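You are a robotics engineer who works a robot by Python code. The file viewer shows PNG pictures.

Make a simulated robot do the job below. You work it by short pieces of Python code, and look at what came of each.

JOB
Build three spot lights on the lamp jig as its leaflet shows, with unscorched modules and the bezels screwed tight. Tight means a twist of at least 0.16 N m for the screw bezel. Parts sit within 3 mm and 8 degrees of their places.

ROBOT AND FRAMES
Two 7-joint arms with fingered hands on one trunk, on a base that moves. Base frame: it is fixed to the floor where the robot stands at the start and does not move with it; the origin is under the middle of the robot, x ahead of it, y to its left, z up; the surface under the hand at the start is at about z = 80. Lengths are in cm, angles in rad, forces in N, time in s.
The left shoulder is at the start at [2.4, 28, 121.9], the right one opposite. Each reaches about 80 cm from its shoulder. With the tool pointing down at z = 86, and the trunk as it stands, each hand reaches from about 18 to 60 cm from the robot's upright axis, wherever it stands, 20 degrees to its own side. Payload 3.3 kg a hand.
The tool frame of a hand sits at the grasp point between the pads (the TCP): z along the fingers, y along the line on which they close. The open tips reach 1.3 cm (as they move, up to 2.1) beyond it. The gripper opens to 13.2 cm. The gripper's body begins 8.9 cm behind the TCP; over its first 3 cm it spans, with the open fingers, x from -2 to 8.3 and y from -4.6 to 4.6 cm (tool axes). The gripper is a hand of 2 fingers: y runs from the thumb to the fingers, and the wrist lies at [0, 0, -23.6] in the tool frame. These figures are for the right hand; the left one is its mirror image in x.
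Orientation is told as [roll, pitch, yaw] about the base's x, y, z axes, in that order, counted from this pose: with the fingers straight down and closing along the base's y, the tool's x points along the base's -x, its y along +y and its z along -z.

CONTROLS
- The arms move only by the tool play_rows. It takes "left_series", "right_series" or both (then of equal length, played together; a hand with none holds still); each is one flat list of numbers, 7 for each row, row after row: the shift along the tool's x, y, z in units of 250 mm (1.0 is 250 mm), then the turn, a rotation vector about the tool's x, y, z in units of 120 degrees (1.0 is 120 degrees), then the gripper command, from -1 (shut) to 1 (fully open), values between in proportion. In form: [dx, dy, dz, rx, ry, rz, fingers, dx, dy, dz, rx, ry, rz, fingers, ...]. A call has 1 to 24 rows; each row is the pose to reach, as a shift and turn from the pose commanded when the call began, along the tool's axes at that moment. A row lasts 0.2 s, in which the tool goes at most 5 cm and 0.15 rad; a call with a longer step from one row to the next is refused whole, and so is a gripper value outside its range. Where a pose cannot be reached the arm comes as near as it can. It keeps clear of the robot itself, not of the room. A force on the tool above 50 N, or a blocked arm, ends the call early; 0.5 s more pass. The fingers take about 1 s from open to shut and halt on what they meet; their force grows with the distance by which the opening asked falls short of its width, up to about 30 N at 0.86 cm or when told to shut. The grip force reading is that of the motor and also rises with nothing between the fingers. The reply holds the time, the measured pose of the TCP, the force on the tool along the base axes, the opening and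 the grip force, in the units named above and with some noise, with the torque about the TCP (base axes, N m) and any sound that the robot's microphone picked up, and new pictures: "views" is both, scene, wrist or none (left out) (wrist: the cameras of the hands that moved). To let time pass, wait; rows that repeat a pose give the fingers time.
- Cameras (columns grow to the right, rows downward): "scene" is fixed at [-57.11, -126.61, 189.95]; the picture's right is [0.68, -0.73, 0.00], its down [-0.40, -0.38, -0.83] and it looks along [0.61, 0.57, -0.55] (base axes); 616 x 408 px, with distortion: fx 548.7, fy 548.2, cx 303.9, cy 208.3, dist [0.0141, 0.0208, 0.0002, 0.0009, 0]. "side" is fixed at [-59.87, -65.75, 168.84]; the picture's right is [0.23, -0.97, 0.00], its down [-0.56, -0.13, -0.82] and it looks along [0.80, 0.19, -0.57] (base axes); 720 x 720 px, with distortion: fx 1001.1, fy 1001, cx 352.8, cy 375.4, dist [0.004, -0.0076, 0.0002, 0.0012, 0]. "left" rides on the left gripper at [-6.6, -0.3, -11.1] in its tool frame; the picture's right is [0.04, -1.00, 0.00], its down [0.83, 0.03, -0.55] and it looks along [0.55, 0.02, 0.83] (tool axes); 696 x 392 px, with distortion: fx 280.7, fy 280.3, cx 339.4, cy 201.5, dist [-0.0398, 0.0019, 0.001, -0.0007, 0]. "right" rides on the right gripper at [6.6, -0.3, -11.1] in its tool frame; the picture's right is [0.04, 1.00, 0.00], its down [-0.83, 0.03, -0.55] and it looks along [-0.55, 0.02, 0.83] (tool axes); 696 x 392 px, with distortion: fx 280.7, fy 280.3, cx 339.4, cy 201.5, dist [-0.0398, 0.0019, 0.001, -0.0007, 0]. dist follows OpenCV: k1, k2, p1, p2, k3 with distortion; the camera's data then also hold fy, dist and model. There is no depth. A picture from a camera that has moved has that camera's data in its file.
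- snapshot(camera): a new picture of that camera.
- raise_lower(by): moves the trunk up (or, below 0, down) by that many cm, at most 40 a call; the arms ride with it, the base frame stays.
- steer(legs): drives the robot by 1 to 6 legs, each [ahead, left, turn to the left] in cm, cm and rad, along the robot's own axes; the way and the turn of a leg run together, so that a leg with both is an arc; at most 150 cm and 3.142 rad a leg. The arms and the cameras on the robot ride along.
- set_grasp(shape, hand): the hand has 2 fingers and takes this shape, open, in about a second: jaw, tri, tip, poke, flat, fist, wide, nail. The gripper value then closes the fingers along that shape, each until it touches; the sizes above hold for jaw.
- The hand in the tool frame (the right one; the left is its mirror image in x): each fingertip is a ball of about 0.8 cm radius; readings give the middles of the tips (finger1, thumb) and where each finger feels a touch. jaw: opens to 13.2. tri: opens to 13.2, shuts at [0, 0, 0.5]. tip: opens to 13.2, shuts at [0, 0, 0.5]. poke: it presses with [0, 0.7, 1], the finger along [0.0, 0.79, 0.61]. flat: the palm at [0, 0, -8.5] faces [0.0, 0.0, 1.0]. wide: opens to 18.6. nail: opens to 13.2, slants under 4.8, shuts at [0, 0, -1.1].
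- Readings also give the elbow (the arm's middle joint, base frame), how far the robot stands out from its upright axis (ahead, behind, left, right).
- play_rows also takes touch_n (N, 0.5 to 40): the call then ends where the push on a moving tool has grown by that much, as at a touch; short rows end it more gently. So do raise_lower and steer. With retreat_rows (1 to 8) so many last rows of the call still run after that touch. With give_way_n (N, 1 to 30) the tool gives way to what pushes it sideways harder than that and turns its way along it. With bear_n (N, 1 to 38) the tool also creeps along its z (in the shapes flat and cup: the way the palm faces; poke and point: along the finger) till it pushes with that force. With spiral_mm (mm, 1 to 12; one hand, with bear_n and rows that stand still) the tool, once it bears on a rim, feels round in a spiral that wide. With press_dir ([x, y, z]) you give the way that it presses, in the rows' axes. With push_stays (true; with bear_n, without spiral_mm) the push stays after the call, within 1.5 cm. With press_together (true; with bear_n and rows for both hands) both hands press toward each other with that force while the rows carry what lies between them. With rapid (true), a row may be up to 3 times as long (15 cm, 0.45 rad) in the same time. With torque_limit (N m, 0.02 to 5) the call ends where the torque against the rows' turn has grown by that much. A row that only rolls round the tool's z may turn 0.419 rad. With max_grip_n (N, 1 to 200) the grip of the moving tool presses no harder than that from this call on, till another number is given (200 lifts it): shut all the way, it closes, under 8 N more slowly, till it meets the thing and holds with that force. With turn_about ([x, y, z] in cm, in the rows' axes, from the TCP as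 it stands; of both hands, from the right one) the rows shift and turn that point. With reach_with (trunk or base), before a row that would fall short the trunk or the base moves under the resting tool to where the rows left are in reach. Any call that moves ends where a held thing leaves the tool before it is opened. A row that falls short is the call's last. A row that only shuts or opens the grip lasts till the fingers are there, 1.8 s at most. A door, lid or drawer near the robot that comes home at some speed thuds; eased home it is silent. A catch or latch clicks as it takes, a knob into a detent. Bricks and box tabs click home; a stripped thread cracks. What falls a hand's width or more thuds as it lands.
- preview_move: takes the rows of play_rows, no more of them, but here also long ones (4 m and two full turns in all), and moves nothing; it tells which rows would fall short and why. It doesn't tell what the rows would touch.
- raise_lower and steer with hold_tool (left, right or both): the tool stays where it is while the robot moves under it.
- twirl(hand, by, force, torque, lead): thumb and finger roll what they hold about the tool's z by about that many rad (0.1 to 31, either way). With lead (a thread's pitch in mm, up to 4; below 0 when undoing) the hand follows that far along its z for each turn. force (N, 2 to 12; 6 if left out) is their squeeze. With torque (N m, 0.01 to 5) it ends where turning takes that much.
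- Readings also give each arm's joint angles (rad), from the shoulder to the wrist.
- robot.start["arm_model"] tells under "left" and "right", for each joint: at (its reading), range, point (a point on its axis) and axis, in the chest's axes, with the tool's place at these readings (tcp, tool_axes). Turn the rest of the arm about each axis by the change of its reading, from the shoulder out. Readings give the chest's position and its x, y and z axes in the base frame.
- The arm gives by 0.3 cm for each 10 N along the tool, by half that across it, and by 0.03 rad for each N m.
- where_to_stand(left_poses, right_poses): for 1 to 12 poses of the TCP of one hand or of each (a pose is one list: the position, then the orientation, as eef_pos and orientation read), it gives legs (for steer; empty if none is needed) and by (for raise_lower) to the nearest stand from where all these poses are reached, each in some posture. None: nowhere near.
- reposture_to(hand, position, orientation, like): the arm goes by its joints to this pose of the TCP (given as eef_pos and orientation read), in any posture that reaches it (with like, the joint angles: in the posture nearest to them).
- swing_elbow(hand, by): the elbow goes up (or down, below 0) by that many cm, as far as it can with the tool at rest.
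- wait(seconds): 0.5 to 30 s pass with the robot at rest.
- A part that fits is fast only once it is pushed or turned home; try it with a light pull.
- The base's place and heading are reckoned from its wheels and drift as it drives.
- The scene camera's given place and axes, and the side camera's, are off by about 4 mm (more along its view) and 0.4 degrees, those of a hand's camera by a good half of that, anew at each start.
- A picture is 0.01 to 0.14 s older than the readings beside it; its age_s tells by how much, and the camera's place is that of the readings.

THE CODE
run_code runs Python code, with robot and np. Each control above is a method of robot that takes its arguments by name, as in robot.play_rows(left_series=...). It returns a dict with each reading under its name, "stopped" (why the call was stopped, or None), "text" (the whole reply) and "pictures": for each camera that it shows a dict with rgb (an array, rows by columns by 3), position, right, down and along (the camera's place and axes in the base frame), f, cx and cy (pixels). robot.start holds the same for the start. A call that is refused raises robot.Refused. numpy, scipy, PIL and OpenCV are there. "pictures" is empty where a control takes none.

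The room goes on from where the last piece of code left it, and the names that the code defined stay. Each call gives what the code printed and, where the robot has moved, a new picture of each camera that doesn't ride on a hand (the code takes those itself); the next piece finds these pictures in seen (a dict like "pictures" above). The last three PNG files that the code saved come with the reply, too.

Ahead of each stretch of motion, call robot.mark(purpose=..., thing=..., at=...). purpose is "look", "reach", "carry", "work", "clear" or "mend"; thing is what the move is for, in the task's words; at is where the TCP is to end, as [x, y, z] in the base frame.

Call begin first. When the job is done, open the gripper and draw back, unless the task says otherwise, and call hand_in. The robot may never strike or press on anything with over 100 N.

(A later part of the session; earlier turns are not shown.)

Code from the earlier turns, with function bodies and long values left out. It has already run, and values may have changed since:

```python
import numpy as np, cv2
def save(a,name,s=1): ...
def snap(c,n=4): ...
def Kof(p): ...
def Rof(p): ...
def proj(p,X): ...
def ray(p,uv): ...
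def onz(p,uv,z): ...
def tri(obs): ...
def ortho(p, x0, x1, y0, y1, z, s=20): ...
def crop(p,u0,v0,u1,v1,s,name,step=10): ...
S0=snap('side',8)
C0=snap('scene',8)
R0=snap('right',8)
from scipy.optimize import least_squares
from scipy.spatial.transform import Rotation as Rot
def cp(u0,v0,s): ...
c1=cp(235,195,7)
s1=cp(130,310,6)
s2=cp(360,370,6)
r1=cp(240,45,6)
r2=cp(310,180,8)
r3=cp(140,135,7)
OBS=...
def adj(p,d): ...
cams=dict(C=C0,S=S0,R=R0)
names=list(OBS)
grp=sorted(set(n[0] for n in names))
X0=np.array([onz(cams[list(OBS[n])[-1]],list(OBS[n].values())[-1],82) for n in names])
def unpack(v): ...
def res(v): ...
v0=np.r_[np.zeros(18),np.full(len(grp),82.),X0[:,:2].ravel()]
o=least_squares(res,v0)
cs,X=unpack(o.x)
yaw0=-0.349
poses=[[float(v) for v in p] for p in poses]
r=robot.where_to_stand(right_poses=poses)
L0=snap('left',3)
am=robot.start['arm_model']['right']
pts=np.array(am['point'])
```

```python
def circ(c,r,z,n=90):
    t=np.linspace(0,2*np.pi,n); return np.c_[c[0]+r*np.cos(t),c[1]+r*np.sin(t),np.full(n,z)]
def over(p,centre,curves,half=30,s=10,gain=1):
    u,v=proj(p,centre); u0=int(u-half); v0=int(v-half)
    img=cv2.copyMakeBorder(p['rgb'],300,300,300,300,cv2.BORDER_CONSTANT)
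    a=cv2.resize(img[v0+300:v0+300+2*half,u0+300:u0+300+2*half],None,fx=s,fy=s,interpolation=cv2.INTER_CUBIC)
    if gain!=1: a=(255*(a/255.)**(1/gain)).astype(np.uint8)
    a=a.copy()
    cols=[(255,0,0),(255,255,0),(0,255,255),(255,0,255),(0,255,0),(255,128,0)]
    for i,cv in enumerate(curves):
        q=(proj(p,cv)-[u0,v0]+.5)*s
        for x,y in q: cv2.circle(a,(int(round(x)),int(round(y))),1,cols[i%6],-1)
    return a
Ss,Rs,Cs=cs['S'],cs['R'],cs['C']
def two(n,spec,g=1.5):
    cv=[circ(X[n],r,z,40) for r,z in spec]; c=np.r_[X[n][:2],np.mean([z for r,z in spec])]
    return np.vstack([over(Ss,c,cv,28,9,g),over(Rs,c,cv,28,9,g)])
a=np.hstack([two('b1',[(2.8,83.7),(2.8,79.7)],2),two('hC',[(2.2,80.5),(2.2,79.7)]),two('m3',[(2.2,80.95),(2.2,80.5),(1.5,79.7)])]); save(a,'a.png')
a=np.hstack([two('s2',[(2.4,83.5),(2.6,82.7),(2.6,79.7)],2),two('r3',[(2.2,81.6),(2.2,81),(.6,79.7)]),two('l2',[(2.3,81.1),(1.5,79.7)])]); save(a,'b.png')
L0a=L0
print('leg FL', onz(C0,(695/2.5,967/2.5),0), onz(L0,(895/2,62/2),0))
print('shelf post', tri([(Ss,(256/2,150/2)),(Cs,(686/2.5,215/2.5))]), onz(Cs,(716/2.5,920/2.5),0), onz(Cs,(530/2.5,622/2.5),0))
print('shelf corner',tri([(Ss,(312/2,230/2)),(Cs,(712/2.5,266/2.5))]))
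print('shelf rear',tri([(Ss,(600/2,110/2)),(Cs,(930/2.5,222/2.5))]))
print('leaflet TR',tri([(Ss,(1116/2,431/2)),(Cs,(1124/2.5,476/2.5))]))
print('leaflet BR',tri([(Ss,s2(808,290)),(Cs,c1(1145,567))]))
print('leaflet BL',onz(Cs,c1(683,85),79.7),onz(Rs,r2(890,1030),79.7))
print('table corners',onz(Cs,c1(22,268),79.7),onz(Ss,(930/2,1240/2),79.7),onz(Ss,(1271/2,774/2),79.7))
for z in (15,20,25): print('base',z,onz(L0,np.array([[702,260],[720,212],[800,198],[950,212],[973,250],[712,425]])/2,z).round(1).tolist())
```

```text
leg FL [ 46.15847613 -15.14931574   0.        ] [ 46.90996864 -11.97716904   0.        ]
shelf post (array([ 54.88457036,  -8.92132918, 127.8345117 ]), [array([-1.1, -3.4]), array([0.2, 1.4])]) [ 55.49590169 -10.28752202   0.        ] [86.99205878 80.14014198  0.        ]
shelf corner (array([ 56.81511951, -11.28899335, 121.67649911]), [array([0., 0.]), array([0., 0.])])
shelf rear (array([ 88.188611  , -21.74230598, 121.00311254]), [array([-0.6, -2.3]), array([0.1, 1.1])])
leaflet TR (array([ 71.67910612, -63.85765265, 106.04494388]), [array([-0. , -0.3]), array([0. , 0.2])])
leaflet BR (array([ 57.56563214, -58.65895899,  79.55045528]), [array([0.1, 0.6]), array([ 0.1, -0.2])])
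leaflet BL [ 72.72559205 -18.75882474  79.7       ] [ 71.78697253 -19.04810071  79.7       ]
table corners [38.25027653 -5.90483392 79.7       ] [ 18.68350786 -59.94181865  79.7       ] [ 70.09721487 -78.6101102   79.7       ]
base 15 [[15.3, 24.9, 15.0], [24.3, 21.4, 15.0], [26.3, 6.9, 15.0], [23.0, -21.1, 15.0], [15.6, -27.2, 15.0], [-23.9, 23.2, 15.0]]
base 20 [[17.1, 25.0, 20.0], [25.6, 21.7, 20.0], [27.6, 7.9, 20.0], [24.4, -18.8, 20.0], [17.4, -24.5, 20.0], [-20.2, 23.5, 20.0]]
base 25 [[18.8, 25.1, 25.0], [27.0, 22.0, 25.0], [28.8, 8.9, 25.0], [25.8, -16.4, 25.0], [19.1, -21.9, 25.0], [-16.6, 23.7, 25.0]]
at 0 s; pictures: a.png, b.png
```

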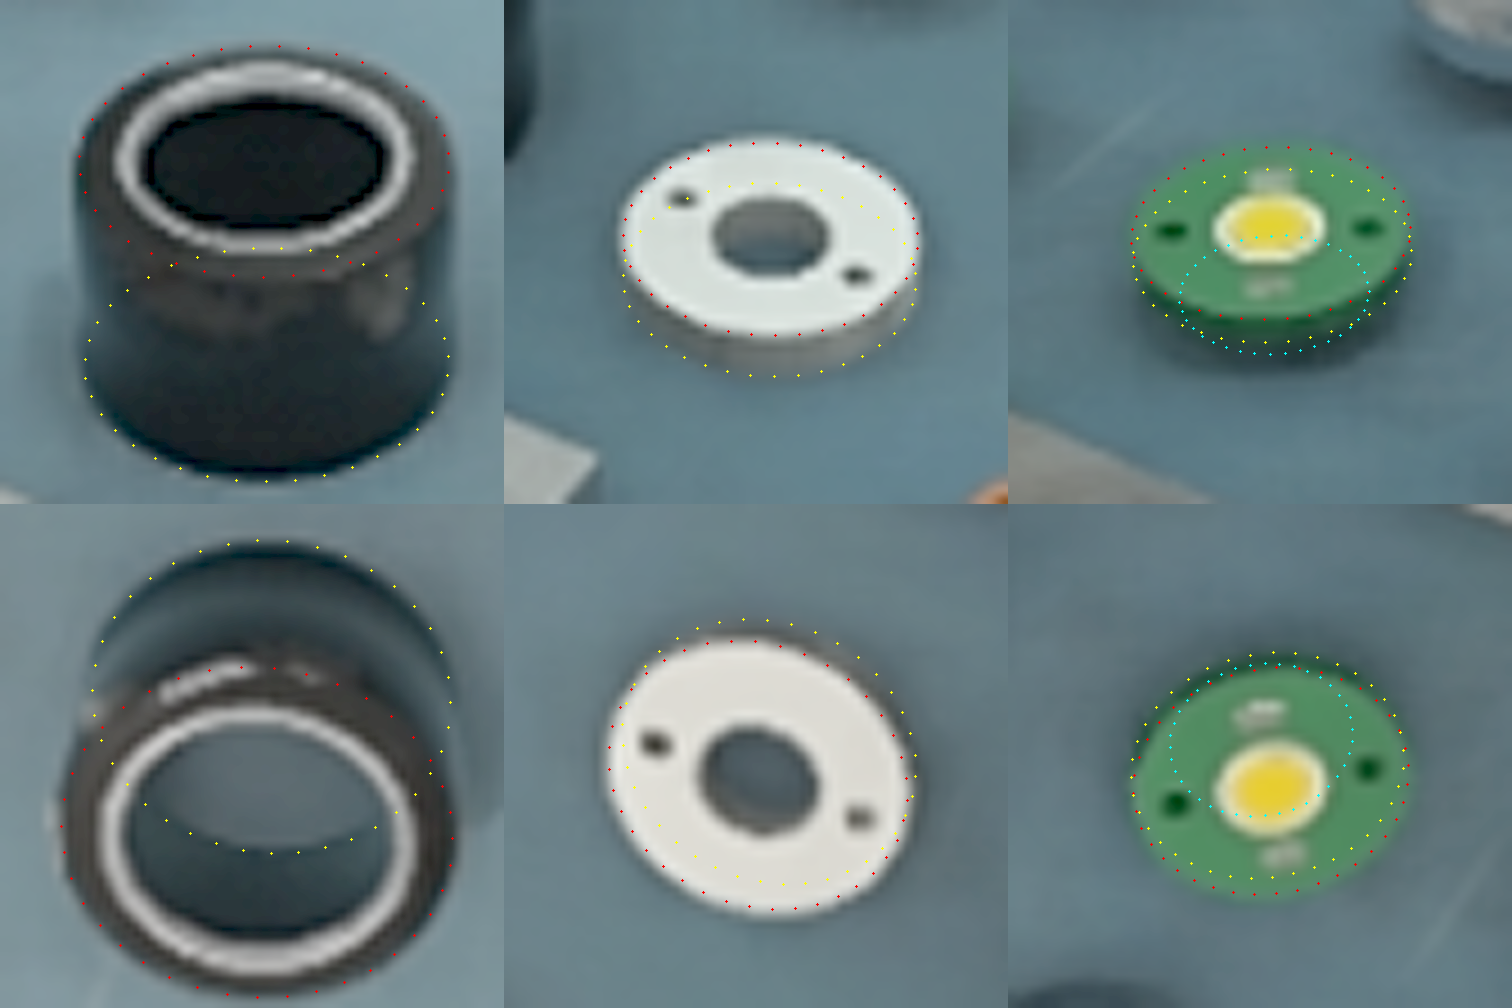

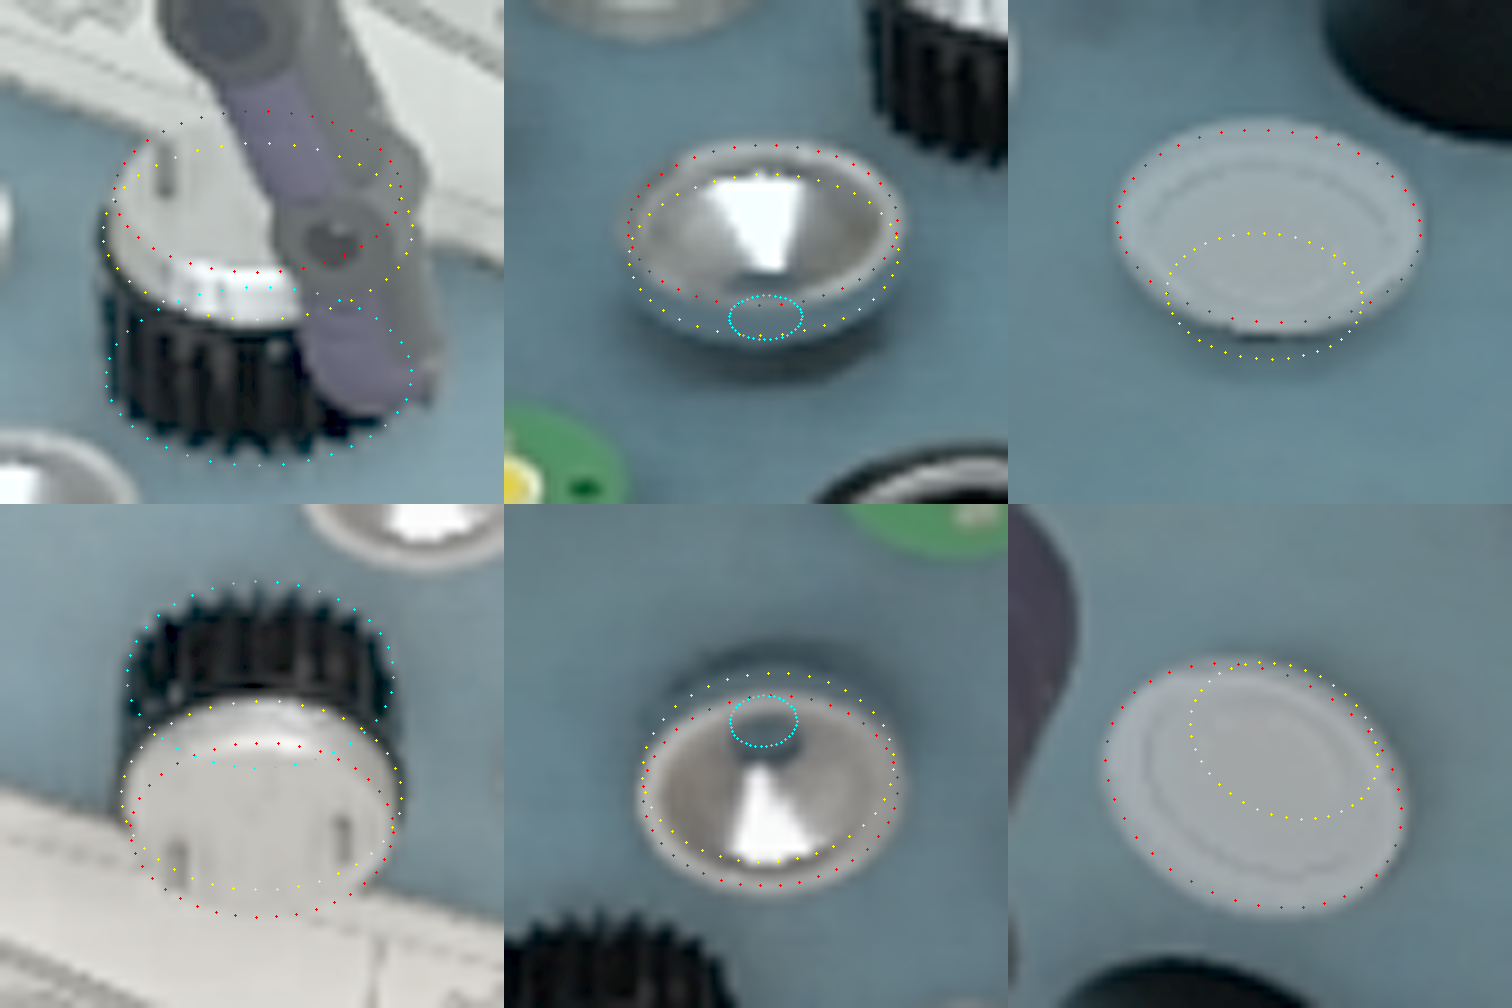

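```python
AM=robot.start['arm_model']
def rotm(ax,a):
    K=np.array([[0,-ax[2],ax[1]],[ax[2],0,-ax[0]],[-ax[1],ax[0],0]]); return np.eye(3)+np.sin(a)*K+(1-np.cos(a))*K@K
def fk(q,side='right'):
    m=AM[side]; R=np.eye(3); t=np.zeros(3); P=[];A=[]
    for i in range(7):
        ax=np.array(m['axis'][i]); ax=ax/np.linalg.norm(ax); p=np.array(m['point'][i])
        P.append(R@p+t); A.append(R@ax)
        Ri=rotm(ax,q[i]-m['at'][i]); t=t+R@(p-Ri@p); R=R@Ri
    return R@np.array(m['tcp'])+t, R@np.array(m['tool_axes']).T, np.array(P), np.array(A)
RD=np.diag([-1.,1,-1])
def Rori(o): return Rot.from_euler('xyz',o).as_matrix()@RD
rng=np.array(AM['right']['range'])
def ik(p,R,q0,it=80,marg=.03):
    q=np.array(q0,float)
    for k in range(it):
        t,Rt,P,A=fk(q)
        e=np.r_[(p-t)/20,Rot.from_matrix(R@Rt.T).as_rotvec()]
        if np.linalg.norm(e)<1e-4: break
        J=np.vstack([np.cross(A,t-P).T/20,A.T]); act=np.ones(7,bool)
        for _ in range(3):
            Ja=J*act; dq=Ja.T@np.linalg.solve(Ja@Ja.T+1e-3*np.eye(6),e)
            bad=((q<=rng[:,0]+marg)&(dq<0))|((q>=rng[:,1]-marg)&(dq>0))
            if not bad.any(): break
            act&=~bad
        dq*=min(1,.3/max(1e-9,abs(dq).max()))
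        q=np.clip(q+dq,rng[:,0]+marg,rng[:,1]-marg)
    return q,np.linalg.norm(e)
q0=np.array(AM['right']['at'])
U=np.array([np.cos(-.3505),np.sin(-.3505)]); W=np.array([-U[1],U[0]])
def uw(p): return np.array([np.dot(p[:2],U),np.dot(p[:2],W)])
def xy(u,w): return u*U+w*W
for n in names: print(n,uw(X[n]).round(2),end='; ')
print()
# reach map in chest frame for tool straight down
for dz in (-30,-40,-50):
    print('tcp z rel. chest',dz)
    for x in range(60,9,-5):
        row=''
        for y in range(10,-75,-5):
            q,e=ik(np.array([x,y,dz]),Rori([0,0,0]),q0)
            row+=' #' if e<2e-3 else ' .'
        print('%3d'%x,row)
```

```text
m1 [54.36  2.6 ]; m2 [53.37 -4.81]; m3 [ 53.99 -12.49]; m4 [ 79.06 -43.04]; m5 [ 86.07 -42.99]; hA [45.57  3.52]; hB [68.6  -4.99]; hC [ 54.14 -29.35]; b1 [ 54.08 -21.75]; b2 [ 69.18 -26.52]; b3 [ 69.18 -34.01]; l1 [ 61.64 -26.82]; l2 [ 61.51 -34.02]; l3 [ 61.53 -41.53]; jNR [ 40.53 -29.98]; jFR [ 48.5  -29.96]; jNL [40.53 -4.01]; jFL [48.44 -3.99]; r1 [61.43  2.53]; r2 [61.43 -4.43]; r3 [ 61.49 -12.52]; s1 [69.19  2.53]; s2 [ 69.21 -12.44]; s3 [ 72.49 -43.77]; 
tcp z rel. chest -30
 60  . . . . . . . . . . . . . . . . .
 55  . . . . . . . . . . . . . . . . .
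 50  . . . . . . . . . . . . . . . . .
 45  . . . . . . . . . . . # . . . . .
 40  . . . . . . . . . # # # # # # . .
 35  . . . . . . . . # # # # # # # # .
 30  . . . . . . . . # # # # # # # # #
 25  . . . . . . . # # # # # # # # # #
 20  . . . . . . . . . . . # # # # # #
 15  . . . . . . . . . . . . # # # # #
 10  . . . . . . . . . . . . # # # # #
tcp z rel. chest -40
 60  . . . . . . . . . . . . . . . . .
 55  . . . . . . . . . . . . . . . . .
 50  . . . . . . . . . . . . . . . . .
 45  . . . . . . . . . . . . . . . . .
 40  . . . . . . . . . . . . . . . . .
 35  . . . . . . . . . . . # # . . . .
 30  . . . . . . . . . . # # # # # . .
 25  . . . . . . . . . # # # # # # # .
 20  . . . . . . . . . # # # # # # # #
 15  . . . . . . . . . . # # # # # # #
 10  . . . . . . . . . . . # # # # # #
tcp z rel. chest -50
 60  . . . . . . . . . . . . . . . . .
 55  . . . . . . . . . . . . . . . . .
 50  . . . . . . . . . . . . . . . . .
 45  . . . . . . . . . . . . . . . . .
 40  . . . . . . . . . . . . . . . . .
 35  . . . . . . . . . . . . . . . . .
 30  . . . . . . . . . . . . . . . . .
 25  . . . . . . . . . . . . . . . . .
 20  . . . . . . . . . . . . . . . # #
 15  . . . . . . . . . . . . # # # # #
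 10  . . . . . . . . . # # # # # # # #
at 0 s; pictures: none, as the robot has not moved
```

```python
import time
rs=np.random.RandomState(0)
def allik(p,R,n=60):
    out=[]
    for i in range(n):
        q,e=ik(np.array(p,float),R,rng[:,0]+rs.rand(7)*(rng[:,1]-rng[:,0]),60)
        if e<1e-3: out.append(q)
    return np.array(out)
t0=time.time()
for p in [(50,-20,-40),(45,-10,-40),(35,-28,-40),(25,-25,-38),(45,-50,-40)]:
    s=allik(p,Rori([0,0,0]))
    print(p,len(s))
    if len(s):
        s=s[np.argsort(s[:,0])]
        for q in s[::max(1,len(s)//8)]: print('   ',q.round(2),fk(q)[2][3].round(0))
print(time.time()-t0)
```

```text
(50, -20, -40) 38
    [ 0.75 -0.11 -0.12  1.01  0.01 -1.77 -1.42] [ 23. -24. -19.]
    [ 0.81 -0.13 -0.28  0.9   0.65 -1.75 -1.93] [ 24. -23. -18.]
    [ 0.95 -0.04  0.03  0.64 -1.09 -1.62 -0.46] [ 27. -27. -14.]
    [ 1.12 -0.31  0.21  0.34  1.26 -1.23 -2.62] [ 28. -20.  -9.]
    [ 1.42 -0.1  -2.06  0.31 -1.27  0.39  0.51] [ 30. -23.  -5.]
    [ 1.42 -0.23  2.01  0.33  1.26  0.39  2.95] [ 30. -24.  -5.]
    [ 1.55 -0.   -2.34  0.73 -0.99  0.53  0.9 ] [ 31. -26.  -2.]
    [ 1.62 -0.31  2.54  0.84  0.79  0.61  2.37] [ 30. -21.  -1.]
    [ 1.62 -0.31  2.54  0.84  0.79  0.61  2.37] [ 30. -21.  -1.]
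    [ 1.62 -0.31  2.54  0.84  0.79  0.61  2.37] [ 30. -21.  -1.]
(45, -10, -40) 21
    [ 0.63 -0.24 -0.29  1.17 -0.06 -1.85 -1.14] [ 20. -20. -21.]
    [ 0.63 -0.24 -0.32  1.17  0.03 -1.85 -1.2 ] [ 20. -20. -21.]
    [ 0.65 -0.23 -0.42  1.16  0.32 -1.85 -1.41] [ 21. -20. -21.]
    [ 0.69 -0.23 -0.52  1.09  0.65 -1.85 -1.66] [ 21. -20. -20.]
    [ 0.82 -0.32 -0.58  0.8   1.26 -1.81 -2.2 ] [ 23. -17. -17.]
    [ 0.86 -0.26  0.05  0.75 -1.32 -1.78 -0.09] [ 25. -21. -16.]
    [ 1.35 -0.1  -1.54  0.64 -1.42 -0.17  0.72] [ 30. -22.  -6.]
    [ 1.35 -0.1  -1.55  0.64 -1.42 -0.16  0.73] [ 30. -22.  -6.]
    [ 1.43 -0.1  -1.83  0.76 -1.31  0.08  0.89] [ 30. -22.  -4.]
    [ 1.51 -0.1  -2.04  0.87 -1.17  0.25  1.03] [ 30. -22.  -3.]
    [ 1.63 -0.14 -2.33  1.   -0.91  0.44  1.27] [ 30. -22.  -0.]
(35, -28, -40) 13
    [ 1.31  0.71 -1.58  1.77 -1.43 -0.23  1.05] [ 25. -45.  -6.]
    [ 1.32  0.71 -1.6   1.77 -1.42 -0.22  1.05] [ 25. -45.  -6.]
    [ 1.33  0.71 -1.61  1.77 -1.41 -0.22  1.05] [ 25. -45.  -6.]
    [ 1.33  0.71 -1.62  1.77 -1.41 -0.22  1.05] [ 25. -45.  -6.]
    [ 1.33  0.71 -1.63  1.77 -1.4  -0.21  1.05] [ 25. -45.  -6.]
    [ 1.35  0.71 -1.65  1.78 -1.39 -0.21  1.06] [ 25. -45.  -5.]
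    [ 1.35  0.71 -1.66  1.78 -1.38 -0.2   1.06] [ 25. -45.  -5.]
    [ 1.36  0.71 -1.67  1.78 -1.38 -0.2   1.06] [ 25. -45.  -5.]
    [ 1.77  0.55 -2.35  1.85 -0.88 -0.01  1.23] [ 27. -41.   3.]
    [ 1.78  0.54 -2.36  1.85 -0.87 -0.    1.23] [ 27. -41.   4.]
    [ 1.8   0.52 -2.41  1.86 -0.83  0.01  1.25] [ 28. -41.   4.]
    [ 1.82  0.5  -2.46  1.86 -0.78  0.02  1.26] [ 28. -40.   5.]
    [ 1.84  0.48 -2.5   1.86 -0.74  0.03  1.28] [ 28. -40.   5.]
(25, -25, -38) 10
    [ 1.41  0.7  -1.75  2.29 -1.44 -0.28  1.58] [ 25. -45.  -4.]
    [ 1.41  0.7  -1.76  2.29 -1.43 -0.28  1.58] [ 25. -45.  -4.]
    [ 1.42  0.7  -1.76  2.29 -1.43 -0.28  1.58] [ 25. -45.  -4.]
    [ 1.43  0.7  -1.78  2.29 -1.41 -0.28  1.58] [ 25. -45.  -4.]
    [ 1.44  0.7  -1.8   2.29 -1.4  -0.28  1.59] [ 25. -45.  -4.]
    [ 1.45  0.7  -1.81  2.3  -1.39 -0.28  1.59] [ 25. -44.  -3.]
    [ 1.49  0.69 -1.87  2.3  -1.34 -0.27  1.59] [ 26. -44.  -2.]
    [ 1.71  0.6  -2.18  2.3  -1.08 -0.25  1.6 ] [ 27. -42.   2.]
    [ 1.73  0.59 -2.2   2.3  -1.07 -0.25  1.61] [ 27. -42.   2.]
    [ 1.92  0.41 -2.53  2.31 -0.74 -0.23  1.63] [ 28. -38.   7.]
(45, -50, -40) 38
    [ 0.69  0.31  0.4   1.04 -0.14 -1.79 -1.93] [ 21. -38. -19.]
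    [ 0.71  0.32  0.23  1.    0.41 -1.78 -2.36] [ 22. -38. -19.]
    [ 1.13  0.25  0.51  0.35  1.31 -1.21  2.97] [ 28. -37.  -9.]
    [ 1.13  0.25  0.51  0.35  1.31 -1.2   2.97] [ 28. -37.  -9.]
    [ 1.38  0.54 -1.77  0.28 -1.32  0.24 -0.22] [ 27. -40.  -5.]
    [ 1.38  0.54 -1.77  0.28 -1.32  0.24 -0.22] [ 27. -40.  -5.]
    [ 1.44  0.63 -1.96  0.55 -1.22  0.33  0.  ] [ 26. -43.  -4.]
    [ 1.51  0.65 -2.19  0.7  -1.08  0.45  0.18] [ 26. -44.  -3.]
    [ 1.58  0.65 -2.38  0.81 -0.94  0.53  0.33] [ 26. -44.  -2.]
    [ 1.64  0.63 -2.54  0.88 -0.8   0.58  0.46] [ 26. -44.  -1.]
17.298417806625366
at 0 s; pictures: none, as the robot has not moved
```

```python
qB=np.array([1.6,.55,-2.2,1.4,-1.1,.1,1.0])
for dz in (-22,-30,-40,-46):
    print('tcp z rel. chest',dz); print('   ',''.join('%4d'%y for y in range(10,-75,-5)))
    for x in range(60,9,-5):
        row=''
        for y in range(10,-75,-5):
            q,e=ik(np.array([x,y,dz]),Rori([0,0,0]),qB,marg=.06)
            row+=' %3.0f'%(q[6]*10) if e<2e-3 else '   .'
        print('%3d'%x,row)
def rows_from(p0,R0,path):
    out=[]
    for p,R,g in path:
        out+=list(R0.T@(np.array(p)-p0)/25)+list(Rot.from_matrix(R0.T@R).as_rotvec()/(2*np.pi/3))+[g]
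    return [float(v) for v in out]
p0=np.array(robot.start['right_eef_pos']); Rr0=Rori(robot.start['right_orientation'])
for tgt in [(50,-20,84),(35,-28,84),(53,-50,84)]:
    print(robot.preview_move(right_series=rows_from(p0,Rr0,[(tgt,Rori([0,0,0]),1)]))['text'])
```

```text
tcp z rel. chest -22
      10   5   0  -5 -10 -15 -20 -25 -30 -35 -40 -45 -50 -55 -60 -65 -70
 60    .   .   .   .   .   .   .   .   .   .   .   .   .   .   .   .   .
 55    .   .   .   .   .   .   .   .   .   .   .   .   .   .   .   .   .
 50    .   .   .   .   .   8   7   7   6   5   3   .   .   .   .   .   .
 45    .   .   .  10  11  11  10   9   8   7   5   4   1   .   .   .   .
 40    .   .  13  13  14  13  12  11  10   9   7   5   3   1   .   .   .
 35    .   .  16  16  16  15  15  13  12  10   8   6   4   .   .   .   .
 30    .   .  18  18  18  18  17  15  14  12  10   7   .   .   .   .   .
 25    .  19  20  21  21  20  19   .   .  13  11   .   .   .   .   .   .
 20    .   .  23  23  23   .   .   .   .   .   .   .   .   3   1  -2  -4
 15    .   .  25  26   .   .   .   .   .   .   .   .   .   3   0  -2  -4
 10    .   .   .  28   .   .   .   .   .   .   .   .   .   2  -0  -3  -5
tcp z rel. chest -30
      10   5   0  -5 -10 -15 -20 -25 -30 -35 -40 -45 -50 -55 -60 -65 -70
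 60    .   .   .   .   .   .   .   .   .   .   .   .   .   .   .   .   .
 55    .   .   .   .   .   .   .   .   .   .   .   .   .   .   .   .   .
 50    .   .   .   .   9   9   8   8   7   6   4   3   .   .   .   .   .
 45    .   .   .  11  11  11  11  10   9   7   6   4   3   0   .   .   .
 40    .   .  13  14  14  13  13  12  10   9   7   6   4   2  -0   .   .
 35    .   .  16  16  16  15  15  13  12  10   8   6   4   2   0  -2   .
 30    .   .  18  18  18  18  17  15  14  12   9   7   5   2   0  -2  -5
 25    .   .  20  20  20  20  19  17  15  13  10   8   .   .   .   .  -5
 20    .   .  22  23  23   .   .   .   .   .   .   .   5   3   0  -2  -5
 15    .   .   .  25   .   .   .   .   .   .   .   .   5   2   0  -2  -5
 10    .   .   .   .   .   .   .   .   .   .   .   .   4   2  -1  -3  -5
tcp z rel. chest -40
      10   5   0  -5 -10 -15 -20 -25 -30 -35 -40 -45 -50 -55 -60 -65 -70
 60    .   .   .   .   .   .   .   .   .   .   .   .   .   .   .   .   .
 55    .   .   .   .   .   .   .   .   .   .   .   .   .   .   .   .   .
 50    .   .   .   .   .   9   8   8   7   6   5   .   .   .   .   .   .
 45    .   .   .  11  11  11  10   9   8   7   6   5   3   2   .   .   .
 40    .   .   .  13  13  13  12  11  10   8   7   6   4   3   1   .   .
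 35    .   .  15  15  15  14  14  12  11   9   8   6   4   3   1   0   .
 30    .   .  17  17  17  16  15  14  12  10   8   6   5   3   1  -0  -1
 25    .   .  19  19  19  18  17  16  13  11   9   7   4   2   0  -1  -2
 20    .   .  21  21  21  21  19  18  15  12   9   6   4   2  -0  -2  -3
 15    .   .   .  24  24  24   .   .   .   .   9   6   3   1  -1  -3  -5
 10    .   .   .   .  27   .   .   .   .   .   .   5   2  -0  -2  -4  -6
tcp z rel. chest -46
      10   5   0  -5 -10 -15 -20 -25 -30 -35 -40 -45 -50 -55 -60 -65 -70
 60    .   .   .   .   .   .   .   .   .   .   .   .   .   .   .   .   .
 55    .   .   .   .   .   .   .   .   .   .   .   .   .   .   .   .   .
 50    .   .   .   .   .   .   .   7   7   6   .   .   .   .   .   .   .
 45    .   .   .   .  10  10  10   9   8   7   6   5   4   .   .   .   .
 40    .   .   0  12  12  12  11  10   9   8   7   5   4   3   2   .   .
 35    .   .  14  14  14  13  13  11  10   9   7   6   4   3   2   2   .
 30    .   .  16  16  16  15  14  13  11   9   8   6   4   3   2   1   1
 25    .   .  17  18  17  17  16  14  12  10   8   6   4   3   1   0   0
 20    .   .  19  20  19  19  17  15  13  10   8   5   4   2   0  -1  -1
 15    .   .  21  22  22  21  20  17  14  10   7   5   3   1  -1  -2  -2
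 10    .   .   .  24  24  24  23   .   .   9   6   3   1  -1  -2  -3  -3
right hand would fall short: row 1 (row 1: joint 1, 2 at its end (1 is at the shoulder); short by 15.6 cm and 0.0 rad; another posture of the arm reaches the last pose; with reach_with the robot looks for a place from which the rows are in reach)
right fingertips at the last pose, as now bent (base frame): [[50.0, -12.4, 83.6], [50.0, -27.2, 83.6]]
right hand would fall short: row 1 (row 1: joint 1, 2 at its end (1 is at the shoulder); short by 2.5 cm and 0.0 rad; another posture of the arm reaches the last pose; with reach_with the robot looks for a place from which the rows are in reach)
right fingertips at the last pose, as now bent (base frame): [[35.0, -20.4, 83.6], [35.0, -35.2, 83.6]]
right hand would fall short: row 1 (row 1: joint 1, 2 at its end (1 is at the shoulder); short by 9.3 cm and 0.0 rad; the last pose is in reach with the trunk moved by -5.0 cm; with reach_with the robot looks for a place from which the rows are in reach)
right fingertips at the last pose, as now bent (base frame): [[53.0, -42.4, 83.6], [53.0, -57.2, 83.6]]
at 0 s; pictures: scene, side
```

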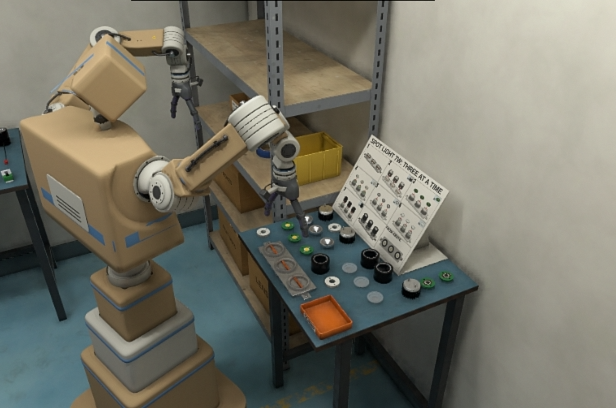

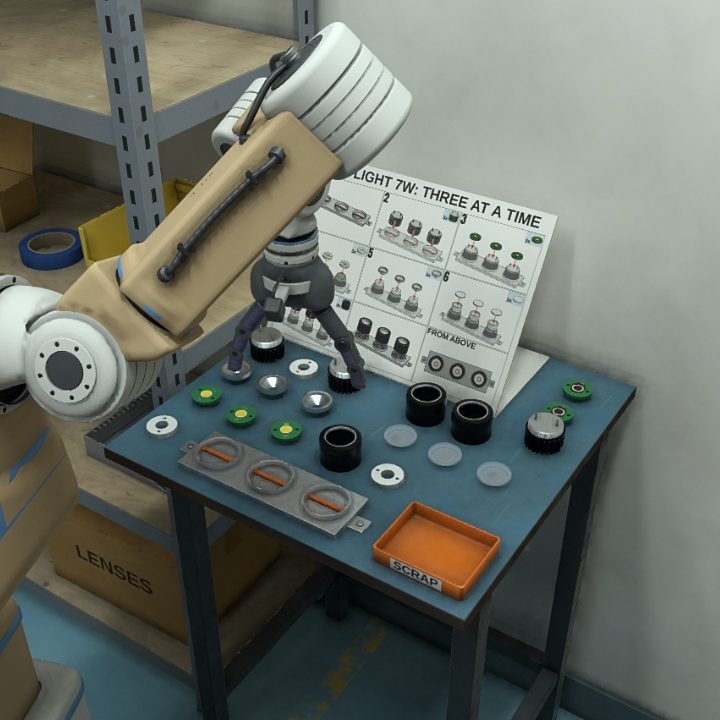

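```python
def ikm(p,R,q0,it=60):
    # IK that also pushes the joints away from their ends
    q=np.array(q0,float); mid=rng.mean(1); half=(rng[:,1]-rng[:,0])/2
    for k in range(it):
        t,Rt,P,A=fk(q)
        e=np.r_[(p-t)/20,Rot.from_matrix(R@Rt.T).as_rotvec()]
        J=np.vstack([np.cross(A,t-P).T/20,A.T])
        Jp=J.T@np.linalg.inv(J@J.T+1e-4*np.eye(6))
        lo=q-rng[:,0]; hi=rng[:,1]-q
        g=np.exp(-lo/.12)-np.exp(-hi/.12); g[6]=0
        dq=Jp@e+(np.eye(7)-Jp@J)@g*(.15 if k<it-8 else 0)
        dq*=min(1,.25/max(1e-9,abs(dq).max())); q=np.clip(q+dq,rng[:,0],rng[:,1])
    t,Rt,_,_=fk(q); err=np.linalg.norm(p-t)+20*np.linalg.norm(Rot.from_matrix(R@Rt.T).as_rotvec())
    m=np.minimum(q-rng[:,0],rng[:,1]-q)[:6].min()
    return q,(m if err<.05 else -err)
CH=np.array(robot.start['chest axes']).T
def to_chest(p,R,b):
    Rb=rotm([0,0,1],b[2]); c=np.array([b[0],b[1],0])+Rb@np.array([.94,.1,0])+[0,0,121.85+b[3]]
    Rc=Rb@CH
    return Rc.T@(np.array(p)-c),Rc.T@R
NEST=[xy(44.5,w) for w in (-7.8,-17.0,-26.2)]
TG={'s1':(X['s1'],82.5),'s1u':(X['s1'],88),'s3':(X['s3'],82.5),'s3u':(X['s3'],88),'hB':(X['hB'],81),'b3':(X['b3'],83),'hA':(X['hA'],81),'n1':(NEST[0],93),'n2':(NEST[1],93),'n3':(NEST[2],93),'n3l':(NEST[2],83)}
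def evalb(us,ws,phi,dz):
    th=phi-.3505; s=xy(us,ws); b=s-rotm([0,0,1],th)[:2,:2]@np.array([2.5,-27.9]); b=[b[0],b[1],th,dz]
    out={}
    for k,(p,z) in TG.items():
        pc,Rc=to_chest([p[0],p[1],z],Rori([0,0,-.35]),b)
        q,m=ikm(pc,Rc,qB,45); out[k]=round(float(m),2)
    return np.round(b,2),out
for us in (22,24,26):
  for phi in (.55,.7):
    for dz in (0,3):
        print(us,phi,*evalb(us,-23,phi,dz))
```

```text
22 0.55 [ 4.79 -2.3   0.2   0.  ] {'s1': -19.45, 's1u': -14.04, 's3': -11.59, 's3u': -14.48, 'hB': 0.22, 'b3': 0.36, 'hA': 0.36, 'n1': 0.21, 'n2': 0.03, 'n3': -7.28, 'n3l': 0.2}
22 0.55 [ 4.79 -2.3   0.2   3.  ] {'s1': -26.2, 's1u': -16.34, 's3': -10.44, 's3u': -14.4, 'hB': 0.06, 'b3': 0.37, 'hA': 0.38, 'n1': 0.24, 'n2': 0.07, 'n3': -1.6, 'n3l': 0.28}
22 0.7 [ 0.86 -3.8   0.35  0.  ] {'s1': -18.81, 's1u': -14.35, 's3': -12.1, 's3u': -10.49, 'hB': 0.23, 'b3': 0.36, 'hA': 0.37, 'n1': 0.21, 'n2': 0.03, 'n3': -3.94, 'n3l': 0.2}
22 0.7 [ 0.86 -3.8   0.35  3.  ] {'s1': -25.2, 's1u': -16.1, 's3': -5.57, 's3u': -10.35, 'hB': 0.09, 'b3': 0.37, 'hA': 0.39, 'n1': 0.24, 'n2': 0.07, 'n3': -1.42, 'n3l': 0.28}
24 0.55 [ 6.66 -2.99  0.2   0.  ] {'s1': -6.58, 's1u': 0.0, 's3': -3.77, 's3u': -7.76, 'hB': 0.38, 'b3': 0.37, 'hA': 0.36, 'n1': 0.13, 'n2': -2.88, 'n3': -9.89, 'n3l': 0.12}
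24 0.55 [ 6.66 -2.99  0.2   3.  ] {'s1': -12.43, 's1u': -2.83, 's3': -5.16, 's3u': -4.81, 'hB': 0.38, 'b3': 0.39, 'hA': 0.38, 'n1': 0.17, 'n2': -0.73, 'n3': -3.26, 'n3l': 0.21}
24 0.7 [ 2.74 -4.49  0.35  0.  ] {'s1': -5.9, 's1u': -0.26, 's3': 0.0, 's3u': -5.83, 'hB': 0.39, 'b3': 0.36, 'hA': 0.36, 'n1': 0.13, 'n2': -2.9, 'n3': -4.4, 'n3l': 0.12}
24 0.7 [ 2.74 -4.49  0.35  3.  ] {'s1': -11.3, 's1u': -2.61, 's3': -0.08, 's3u': -1.46, 'hB': 0.39, 'b3': 0.4, 'hA': 0.39, 'n1': 0.17, 'n2': -0.79, 'n3': -2.23, 'n3l': 0.21}
26 0.55 [ 8.54 -3.68  0.2   0.  ] {'s1': 0.22, 's1u': 0.29, 's3': 0.19, 's3u': 0.17, 'hB': 0.39, 'b3': 0.36, 'hA': 0.36, 'n1': 0.06, 'n2': -7.33, 'n3': -12.85, 'n3l': 0.05}
26 0.55 [ 8.54 -3.68  0.2   3.  ] {'s1': 0.07, 's1u': 0.28, 's3': 0.15, 's3u': 0.19, 'hB': 0.43, 'b3': 0.4, 'hA': 0.37, 'n1': 0.1, 'n2': -5.03, 'n3': -6.77, 'n3l': 0.14}
26 0.7 [ 4.62 -5.17  0.35  0.  ] {'s1': 0.23, 's1u': 0.28, 's3': 0.24, 's3u': 0.17, 'hB': 0.4, 'b3': 0.34, 'hA': 0.36, 'n1': 0.06, 'n2': -7.23, 'n3': -8.44, 'n3l': 0.05}
26 0.7 [ 4.62 -5.17  0.35  3.  ] {'s1': 0.1, 's1u': 0.29, 's3': 0.23, 's3u': 0.22, 'hB': 0.44, 'b3': 0.41, 'hA': 0.38, 'n1': 0.1, 'n2': -5.01, 'n3': -6.32, 'n3l': 0.14}
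at 0 s; pictures: none, as the robot has not moved
```

```python
def line(a,b,n=40): return np.linspace(np.array(a,float),np.array(b,float),n)
def P3(u,w,z): return np.r_[xy(u,w),z]
print('shelf corner uw',uw(np.array([56.8,-11.3])),uw(np.array([88.19,-21.74])))
cv=[line(P3(u,w,80),P3(u,w,135),80) for u,w in [(53,9),(57.3,9),(53,13.3)]]+[line(P3(57,9,121.7),P3(90,9,121.7)),line(P3(57,9,117.5),P3(90,9,117.5)),line(P3(57,9,84),P3(90,9,84))]
a=np.hstack([over(Ss,P3(55,9,110),cv,200,2),over(Cs,P3(55,9,110),cv,100,4)]); save(a,'a.png')
# wrist geometry on the left arm
ql=np.array(AM['left']['at']); t,Rt,Pl,Al=fk(ql,'left'); cpos=np.array(robot.start['chest position'])
Pw=Pl@CH.T+cpos; Aw=Al@CH.T
def ring(c,ax,r,n=40):
    a=np.cross(ax,[.3,.5,.8]); a/=np.linalg.norm(a); b=np.cross(ax,a); t=np.linspace(0,2*np.pi,n)[:,None]
    return c+r*(a*np.cos(t)+b*np.sin(t))
cv=[ring(Pw[4]+Aw[4]*d,Aw[4],4) for d in (-4,4)]+[ring(Pw[5]+Aw[5]*d,Aw[5],4) for d in (-4,4)]+[ring(Pw[6],Aw[6],4)]
b1=over(Cs,Pw[5],cv,50,8)
t,Rt,Pr,Ar=fk(q0); Pw=Pr@CH.T+cpos; Aw=Ar@CH.T
cv=[ring(Pw[4]+Aw[4]*d,Aw[4],4) for d in (-4,4)]+[ring(Pw[5]+Aw[5]*d,Aw[5],4) for d in (-4,4)]+[ring(Pw[6],Aw[6],4)]
save(np.hstack([b1,over(Cs,Pw[5],cv,50,8)]),'b.png')
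def ang(a,b):
    d=uw(np.array(a)-np.array(b)); 
    if d[1]<0: d=-d
    return round(float(np.degrees(np.arctan2(-d[0],d[1]))),1),round(float(np.linalg.norm(d)),2),uw((np.array(a)+np.array(b))/2).round(2)
print('s1',ang(onz(Ss,s1(782,122),83.5),onz(Ss,s1(851,170),83.5)),ang(onz(Rs,r2(838,990),83.5),onz(Rs,r2(935,1040),83.5)))
print('s2',ang(onz(Rs,r2(181,853),83.5),onz(Rs,r2(329,830),83.5)))
print('s3',ang(onz(Ss,s2(1055,296),83.5),onz(Ss,s2(1181,338),83.5)))
print('m1',ang(onz(Rs,r2(1201,431),81),onz(Rs,r2(1302,499),81)),ang(onz(Ss,s1(421,477),81),onz(Ss,s1(496,529),81)))
print('m2',ang(onz(Rs,r2(880,302),81),onz(Rs,r2(1037,328),81)))
print('m3',ang(onz(Rs,r2(493,227),81),onz(Rs,r2(664,195),81)))
print('hA',ang(onz(Ss,s1(208,650),80.5),onz(Ss,s1(173,728),80.5)))
print('hB',ang(onz(Ss,s1(1079,315),80.5),onz(Ss,s1(1005,369),80.5)))
print('hC',ang(onz(Rs,r1(101,699),80.5),onz(Rs,r1(237,749),80.5)))
for k,(a_,b_) in enumerate([((1135,657),(1335,743)),((755,498),(980,596)),((332,329),(581,428))]): print('key',k,ang(onz(Rs,r1(*a_),80.95),onz(Rs,r1(*b_),80.95)))
```

```text
shelf corner uw [57.22667732  8.89029826] [90.2929575   9.86334257]
s1 (-16.2, 3.07, array([69.24,  2.67])) (-14.1, 3.07, array([69.28,  2.72]))
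s2 (35.4, 3.12, array([ 69.16, -12.5 ]))
s3 (2.6, 3.1, array([ 72.56, -43.78]))
m1 (-13.3, 3.04, array([54.37,  2.63])) (-12.4, 3.06, array([54.36,  2.58]))
m2 (11.0, 3.13, array([53.4, -4.8]))
m3 (35.3, 3.11, array([ 54.  , -12.48]))
hA (-63.3, 3.06, array([45.54,  3.51]))
hB (87.0, 3.06, array([68.62, -4.99]))
hC (-1.1, 3.12, array([ 54.17, -29.34]))
key 0 (-0.5, 5.26, array([44.5 , -7.91]))
key 1 (-1.1, 5.27, array([ 44.49, -16.96]))
key 2 (0.4, 5.15, array([ 44.48, -25.97]))
at 0 s; pictures: a.png, b.png
```

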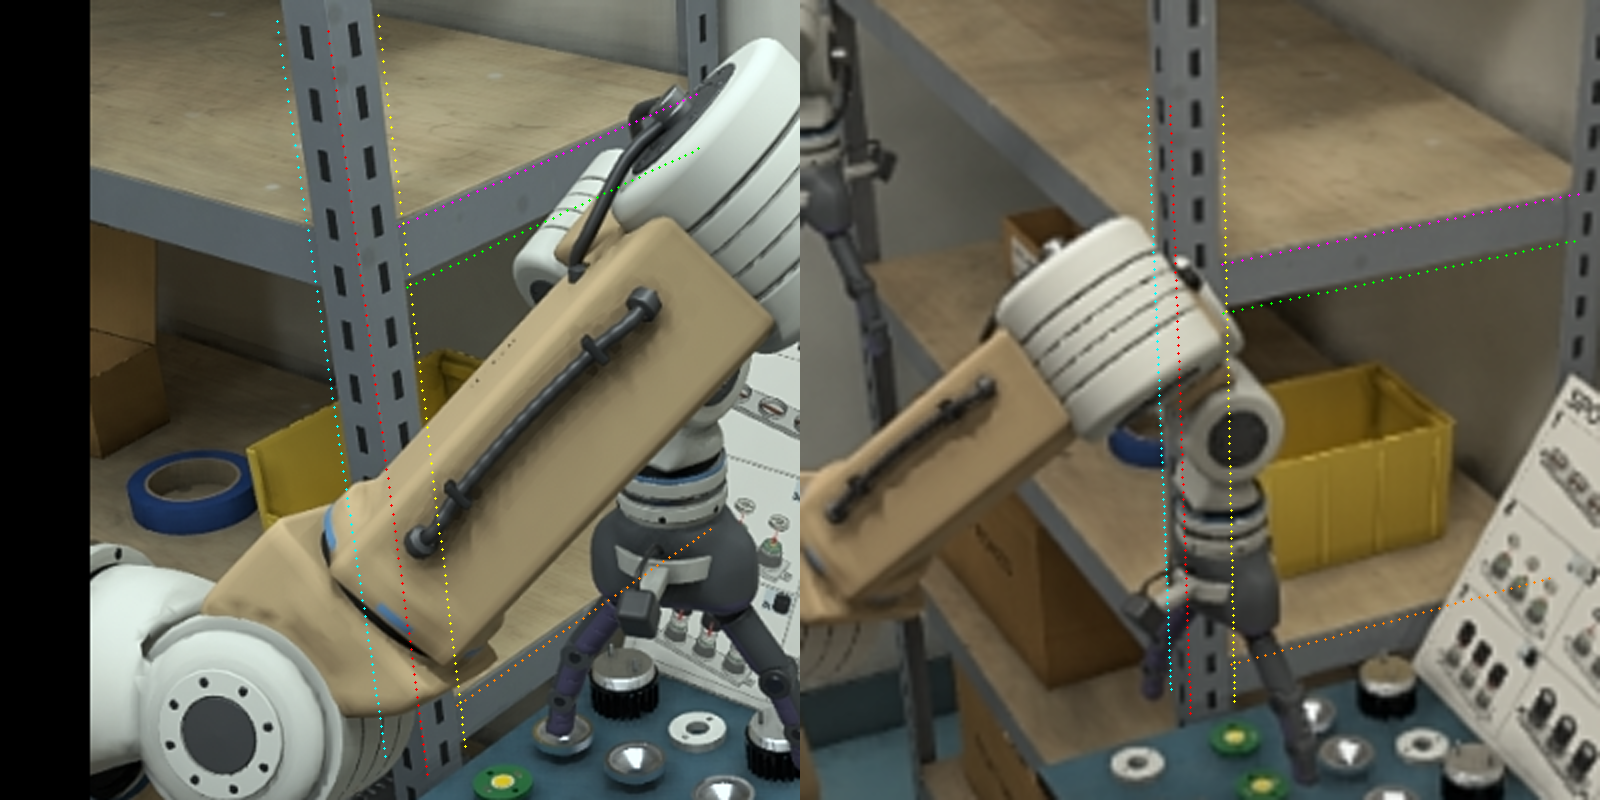

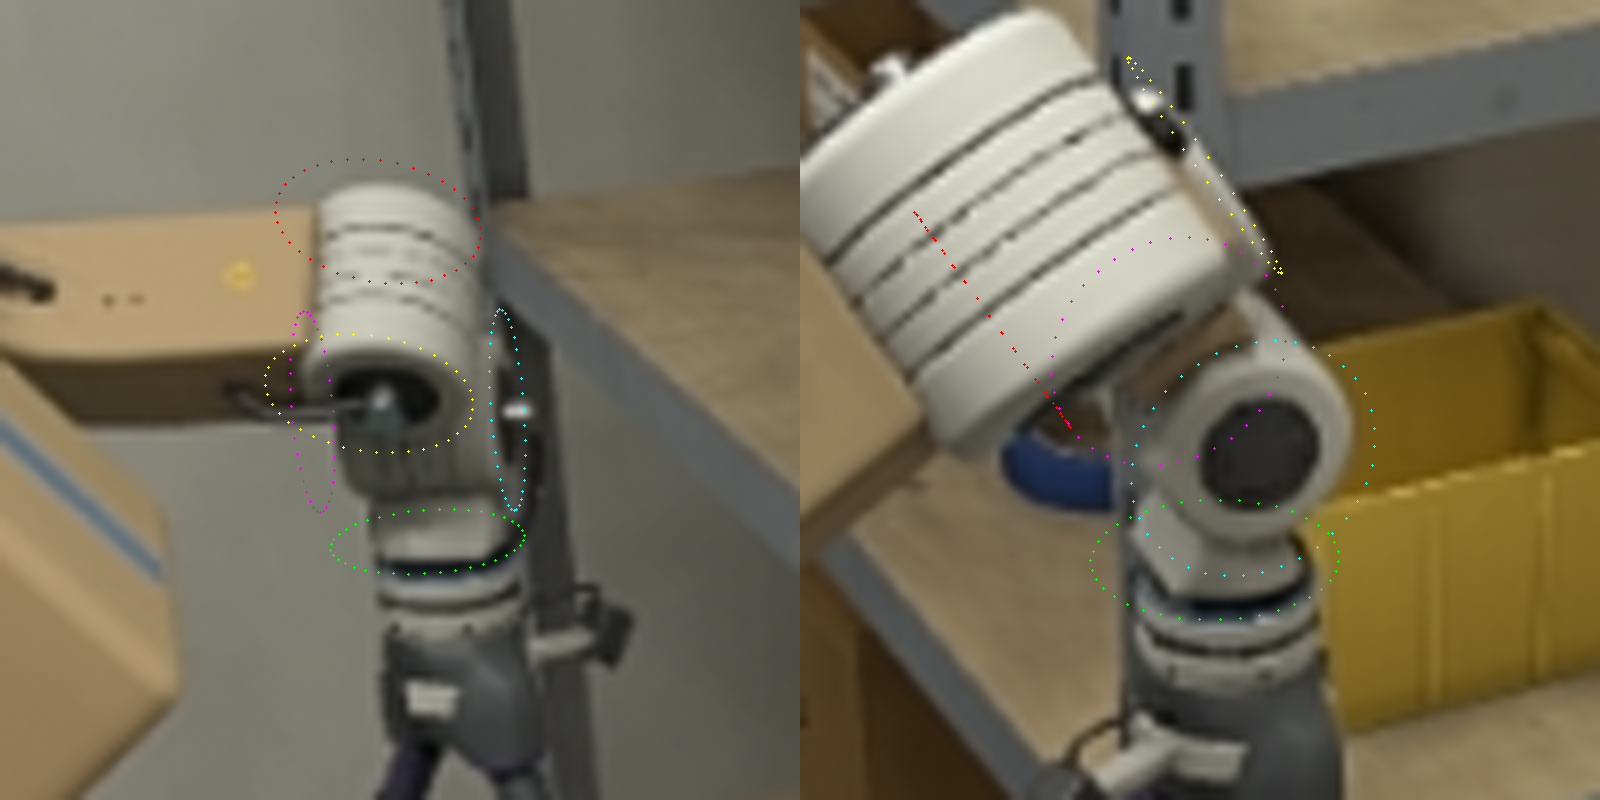

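```python
T0=-.3505
def Rt_(yaw_t,tilt=0):
    # yaw in the table frame; tilt>0 leans the wrist back toward the camera side (tool +x)
    return rotm([0,0,1],T0+yaw_t)@rotm([0,1,0],-tilt)@RD
def arm_pts(q,cpos,Rc):
    t,Rt,P,A=fk(q); out=[]
    for i,(r,h) in {3:(5,5),4:(3.3,4.2),5:(3.3,4.2)}.items():
        for d in (-h,0,h): out.append(ring(P[i]+A[i]*d,A[i],r,16))
    for f in np.linspace(0,1,6): out.append(ring(P[3]+(P[4]-P[3])*f,(P[4]-P[3])/20,4,12))
    hand=np.array([[x,y,z] for x,y in [(-2.2,3),(-2.2,-3),(0,4.6),(0,-4.6),(2.2,4),(2.2,-4),(8.5,1.5),(8.5,-1.5)] for z in (-9,-13)])
    out.append(t+hand@Rt.T)
    return np.vstack(out)@Rc.T+cpos
def shelf_clear(pts):
    u=pts[:,:2]@U; w=pts[:,:2]@W; z=pts[:,2]; best=99
    for (u0,u1,z0,z1) in [(53,57.3,0,200),(53,92,117.3,121.9),(53,92,79,84.5)]:
        d=np.sqrt(np.maximum(0,np.maximum(u0-u,u-u1))**2+np.maximum(0,9-w)**2+np.maximum(0,np.maximum(z0-z,z-z1))**2)
        best=min(best,d.min())
    return best
NEST=[xy(44.49,w) for w in (-7.95,-16.97,-25.98)]
d=np.radians
TG={'s1':(X['s1'],82.5,0,d(10)),'s1u':(X['s1'],88,0,d(10)),'s3':(X['s3'],82.5,d(-25),d(17)),'s3u':(X['s3'],88,d(-25),d(17)),'s2':(X['s2'],82.5,0,0),
'hB':(X['hB'],81,0,0),'b3':(X['b3'],83,0,0),'hA':(X['hA'],81,0,0),'m1':(X['m1'],81.5,0,0),'m1u':(X['m1'],88,0,0),'r1':(X['r1'],82,0,0),'r1u':(X['r1'],88,0,0),'n1':(NEST[0],93,0,0),'n2':(NEST[1],93,0,0),'n3':(NEST[2],93,0,0),'n3l':(NEST[2],83,0,0),'n1t':(NEST[0],87,d(-28),d(17)),'n3t':(NEST[2],87,d(15),d(10))}
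def evalb(us,ws,phi,dz):
    th=phi+T0; s=xy(us,ws); b=s-rotm([0,0,1],th)[:2,:2]@np.array([2.5,-27.9]); b=[b[0],b[1],th,dz]
    Rb=rotm([0,0,1],th); c=np.array([b[0],b[1],0])+Rb@np.array([.94,.1,0])+[0,0,121.85+dz]
    print('base',np.round(b,2))
    for k,(p,z,yw,tl) in TG.items():
        pc,Rc=to_chest([p[0],p[1],z],Rt_(yw,tl),b)
        q,m=ikm(pc,Rc,qB,60); print('  ',k,round(float(m),2),q.round(2),'clear',round(shelf_clear(arm_pts(q,c,Rb@CH)),1))
evalb(20.5,-20,.5,0); evalb(20.5,-20,.5,2)
```

```text
base [5.76 1.39 0.15 0.  ]
   s1 0.38 [ 1.51  0.16 -2.18  0.54 -1.05  0.33  1.04] clear 1.9
   s1u 0.35 [ 1.67  0.23 -2.18  0.73 -1.12  0.32  1.1 ] clear 0.8
   s3 0.44 [ 1.45  1.1  -2.13  0.65 -0.82  0.29  0.72] clear 37.3
   s3u 0.43 [ 1.68  1.17 -2.13  0.75 -1.    0.2   0.63] clear 39.3
   s2 0.35 [ 1.54  0.49 -2.22  0.63 -1.1   0.5   0.77] clear 14.8
   hB 0.12 [ 1.47  0.23 -2.44  0.41 -0.98  0.73  0.97] clear 8.3
   b3 0.2 [ 1.48  0.81 -2.36  0.41 -1.04  0.74  0.34] clear 29.2
   hA 0.39 [ 1.61  0.37 -2.07  1.76 -1.08 -0.07  1.87] clear 3.9
   m1 0.39 [ 1.62  0.4  -2.08  1.42 -1.08  0.1   1.53] clear 1.8
   m1u 0.35 [ 1.81  0.42 -2.13  1.54 -1.11  0.21  1.61] clear 1.8
   r1 0.37 [ 1.58  0.29 -2.13  0.95 -1.09  0.31  1.24] clear 1.3
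   r1u 0.33 [ 1.75  0.32 -2.18  1.09 -1.13  0.38  1.31] clear 1.6
   n1 0.19 [ 2.09  0.77 -2.18  2.32 -1.15  0.1   1.96] clear 13.8
   n2 0.07 [ 2.24  1.13 -2.31  2.44 -1.29  0.07  1.72] clear 22.1
   n3 -10.16 [ 1.97  1.59 -1.82  2.42 -1.47  0.1   1.33] clear 27.4
   n3l 0.25 [ 1.71  1.52 -2.13  2.23 -1.21 -0.26  1.17] clear 31.4
   n1t 0.16 [ 1.9   0.36 -2.31  2.36 -1.2  -0.28  2.88] clear 14.0
   n3t 0.05 [ 1.66  1.7  -1.91  2.47 -1.31 -0.36  0.96] clear 32.9
base [5.76 1.39 0.15 2.  ]
   s1 0.31 [ 1.45  0.11 -2.26  0.44 -0.99  0.4   1.06] clear 1.4
   s1u 0.37 [ 1.61  0.21 -2.17  0.67 -1.1   0.31  1.08] clear 0.7
   s3 0.43 [ 1.37  1.06 -2.13  0.58 -0.75  0.34  0.76] clear 36.3
   s3u 0.44 [ 1.6   1.15 -2.13  0.72 -0.94  0.23  0.66] clear 38.7
   s2 0.33 [ 1.48  0.45 -2.24  0.53 -1.06  0.54  0.76] clear 14.8
   hB 0.03 [ 1.42  0.2  -2.54  0.37 -0.86  0.79  1.07] clear 8.3
   b3 0.16 [ 1.41  0.78 -2.4   0.37 -0.94  0.79  0.42] clear 28.9
   hA 0.4 [ 1.55  0.36 -2.07  1.71 -1.07 -0.1   1.83] clear 3.5
   m1 0.4 [ 1.56  0.39 -2.07  1.36 -1.06  0.07  1.5 ] clear 1.8
   m1u 0.36 [ 1.75  0.42 -2.11  1.51 -1.1   0.17  1.59] clear 1.8
   r1 0.39 [ 1.53  0.27 -2.12  0.88 -1.07  0.3   1.21] clear 1.2
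   r1u 0.34 [ 1.7   0.32 -2.16  1.06 -1.12  0.35  1.29] clear 1.5
   n1 0.22 [ 2.01  0.77 -2.17  2.3  -1.15  0.03  1.95] clear 13.8
   n2 0.1 [ 2.14  1.14 -2.29  2.42 -1.27 -0.01  1.7 ] clear 22.2
   n3 -5.66 [ 1.95  1.59 -1.92  2.39 -1.47 -0.    1.31] clear 29.2
   n3l 0.33 [ 1.61  1.49 -2.12  2.18 -1.12 -0.3   1.13] clear 31.3
   n1t 0.2 [ 1.82  0.36 -2.32  2.31 -1.21 -0.34  2.86] clear 13.5
   n3t 0.1 [ 1.7   1.69 -2.06  2.42 -1.21 -0.43  0.9 ] clear 32.9
at 0 s; pictures: none, as the robot has not moved
```

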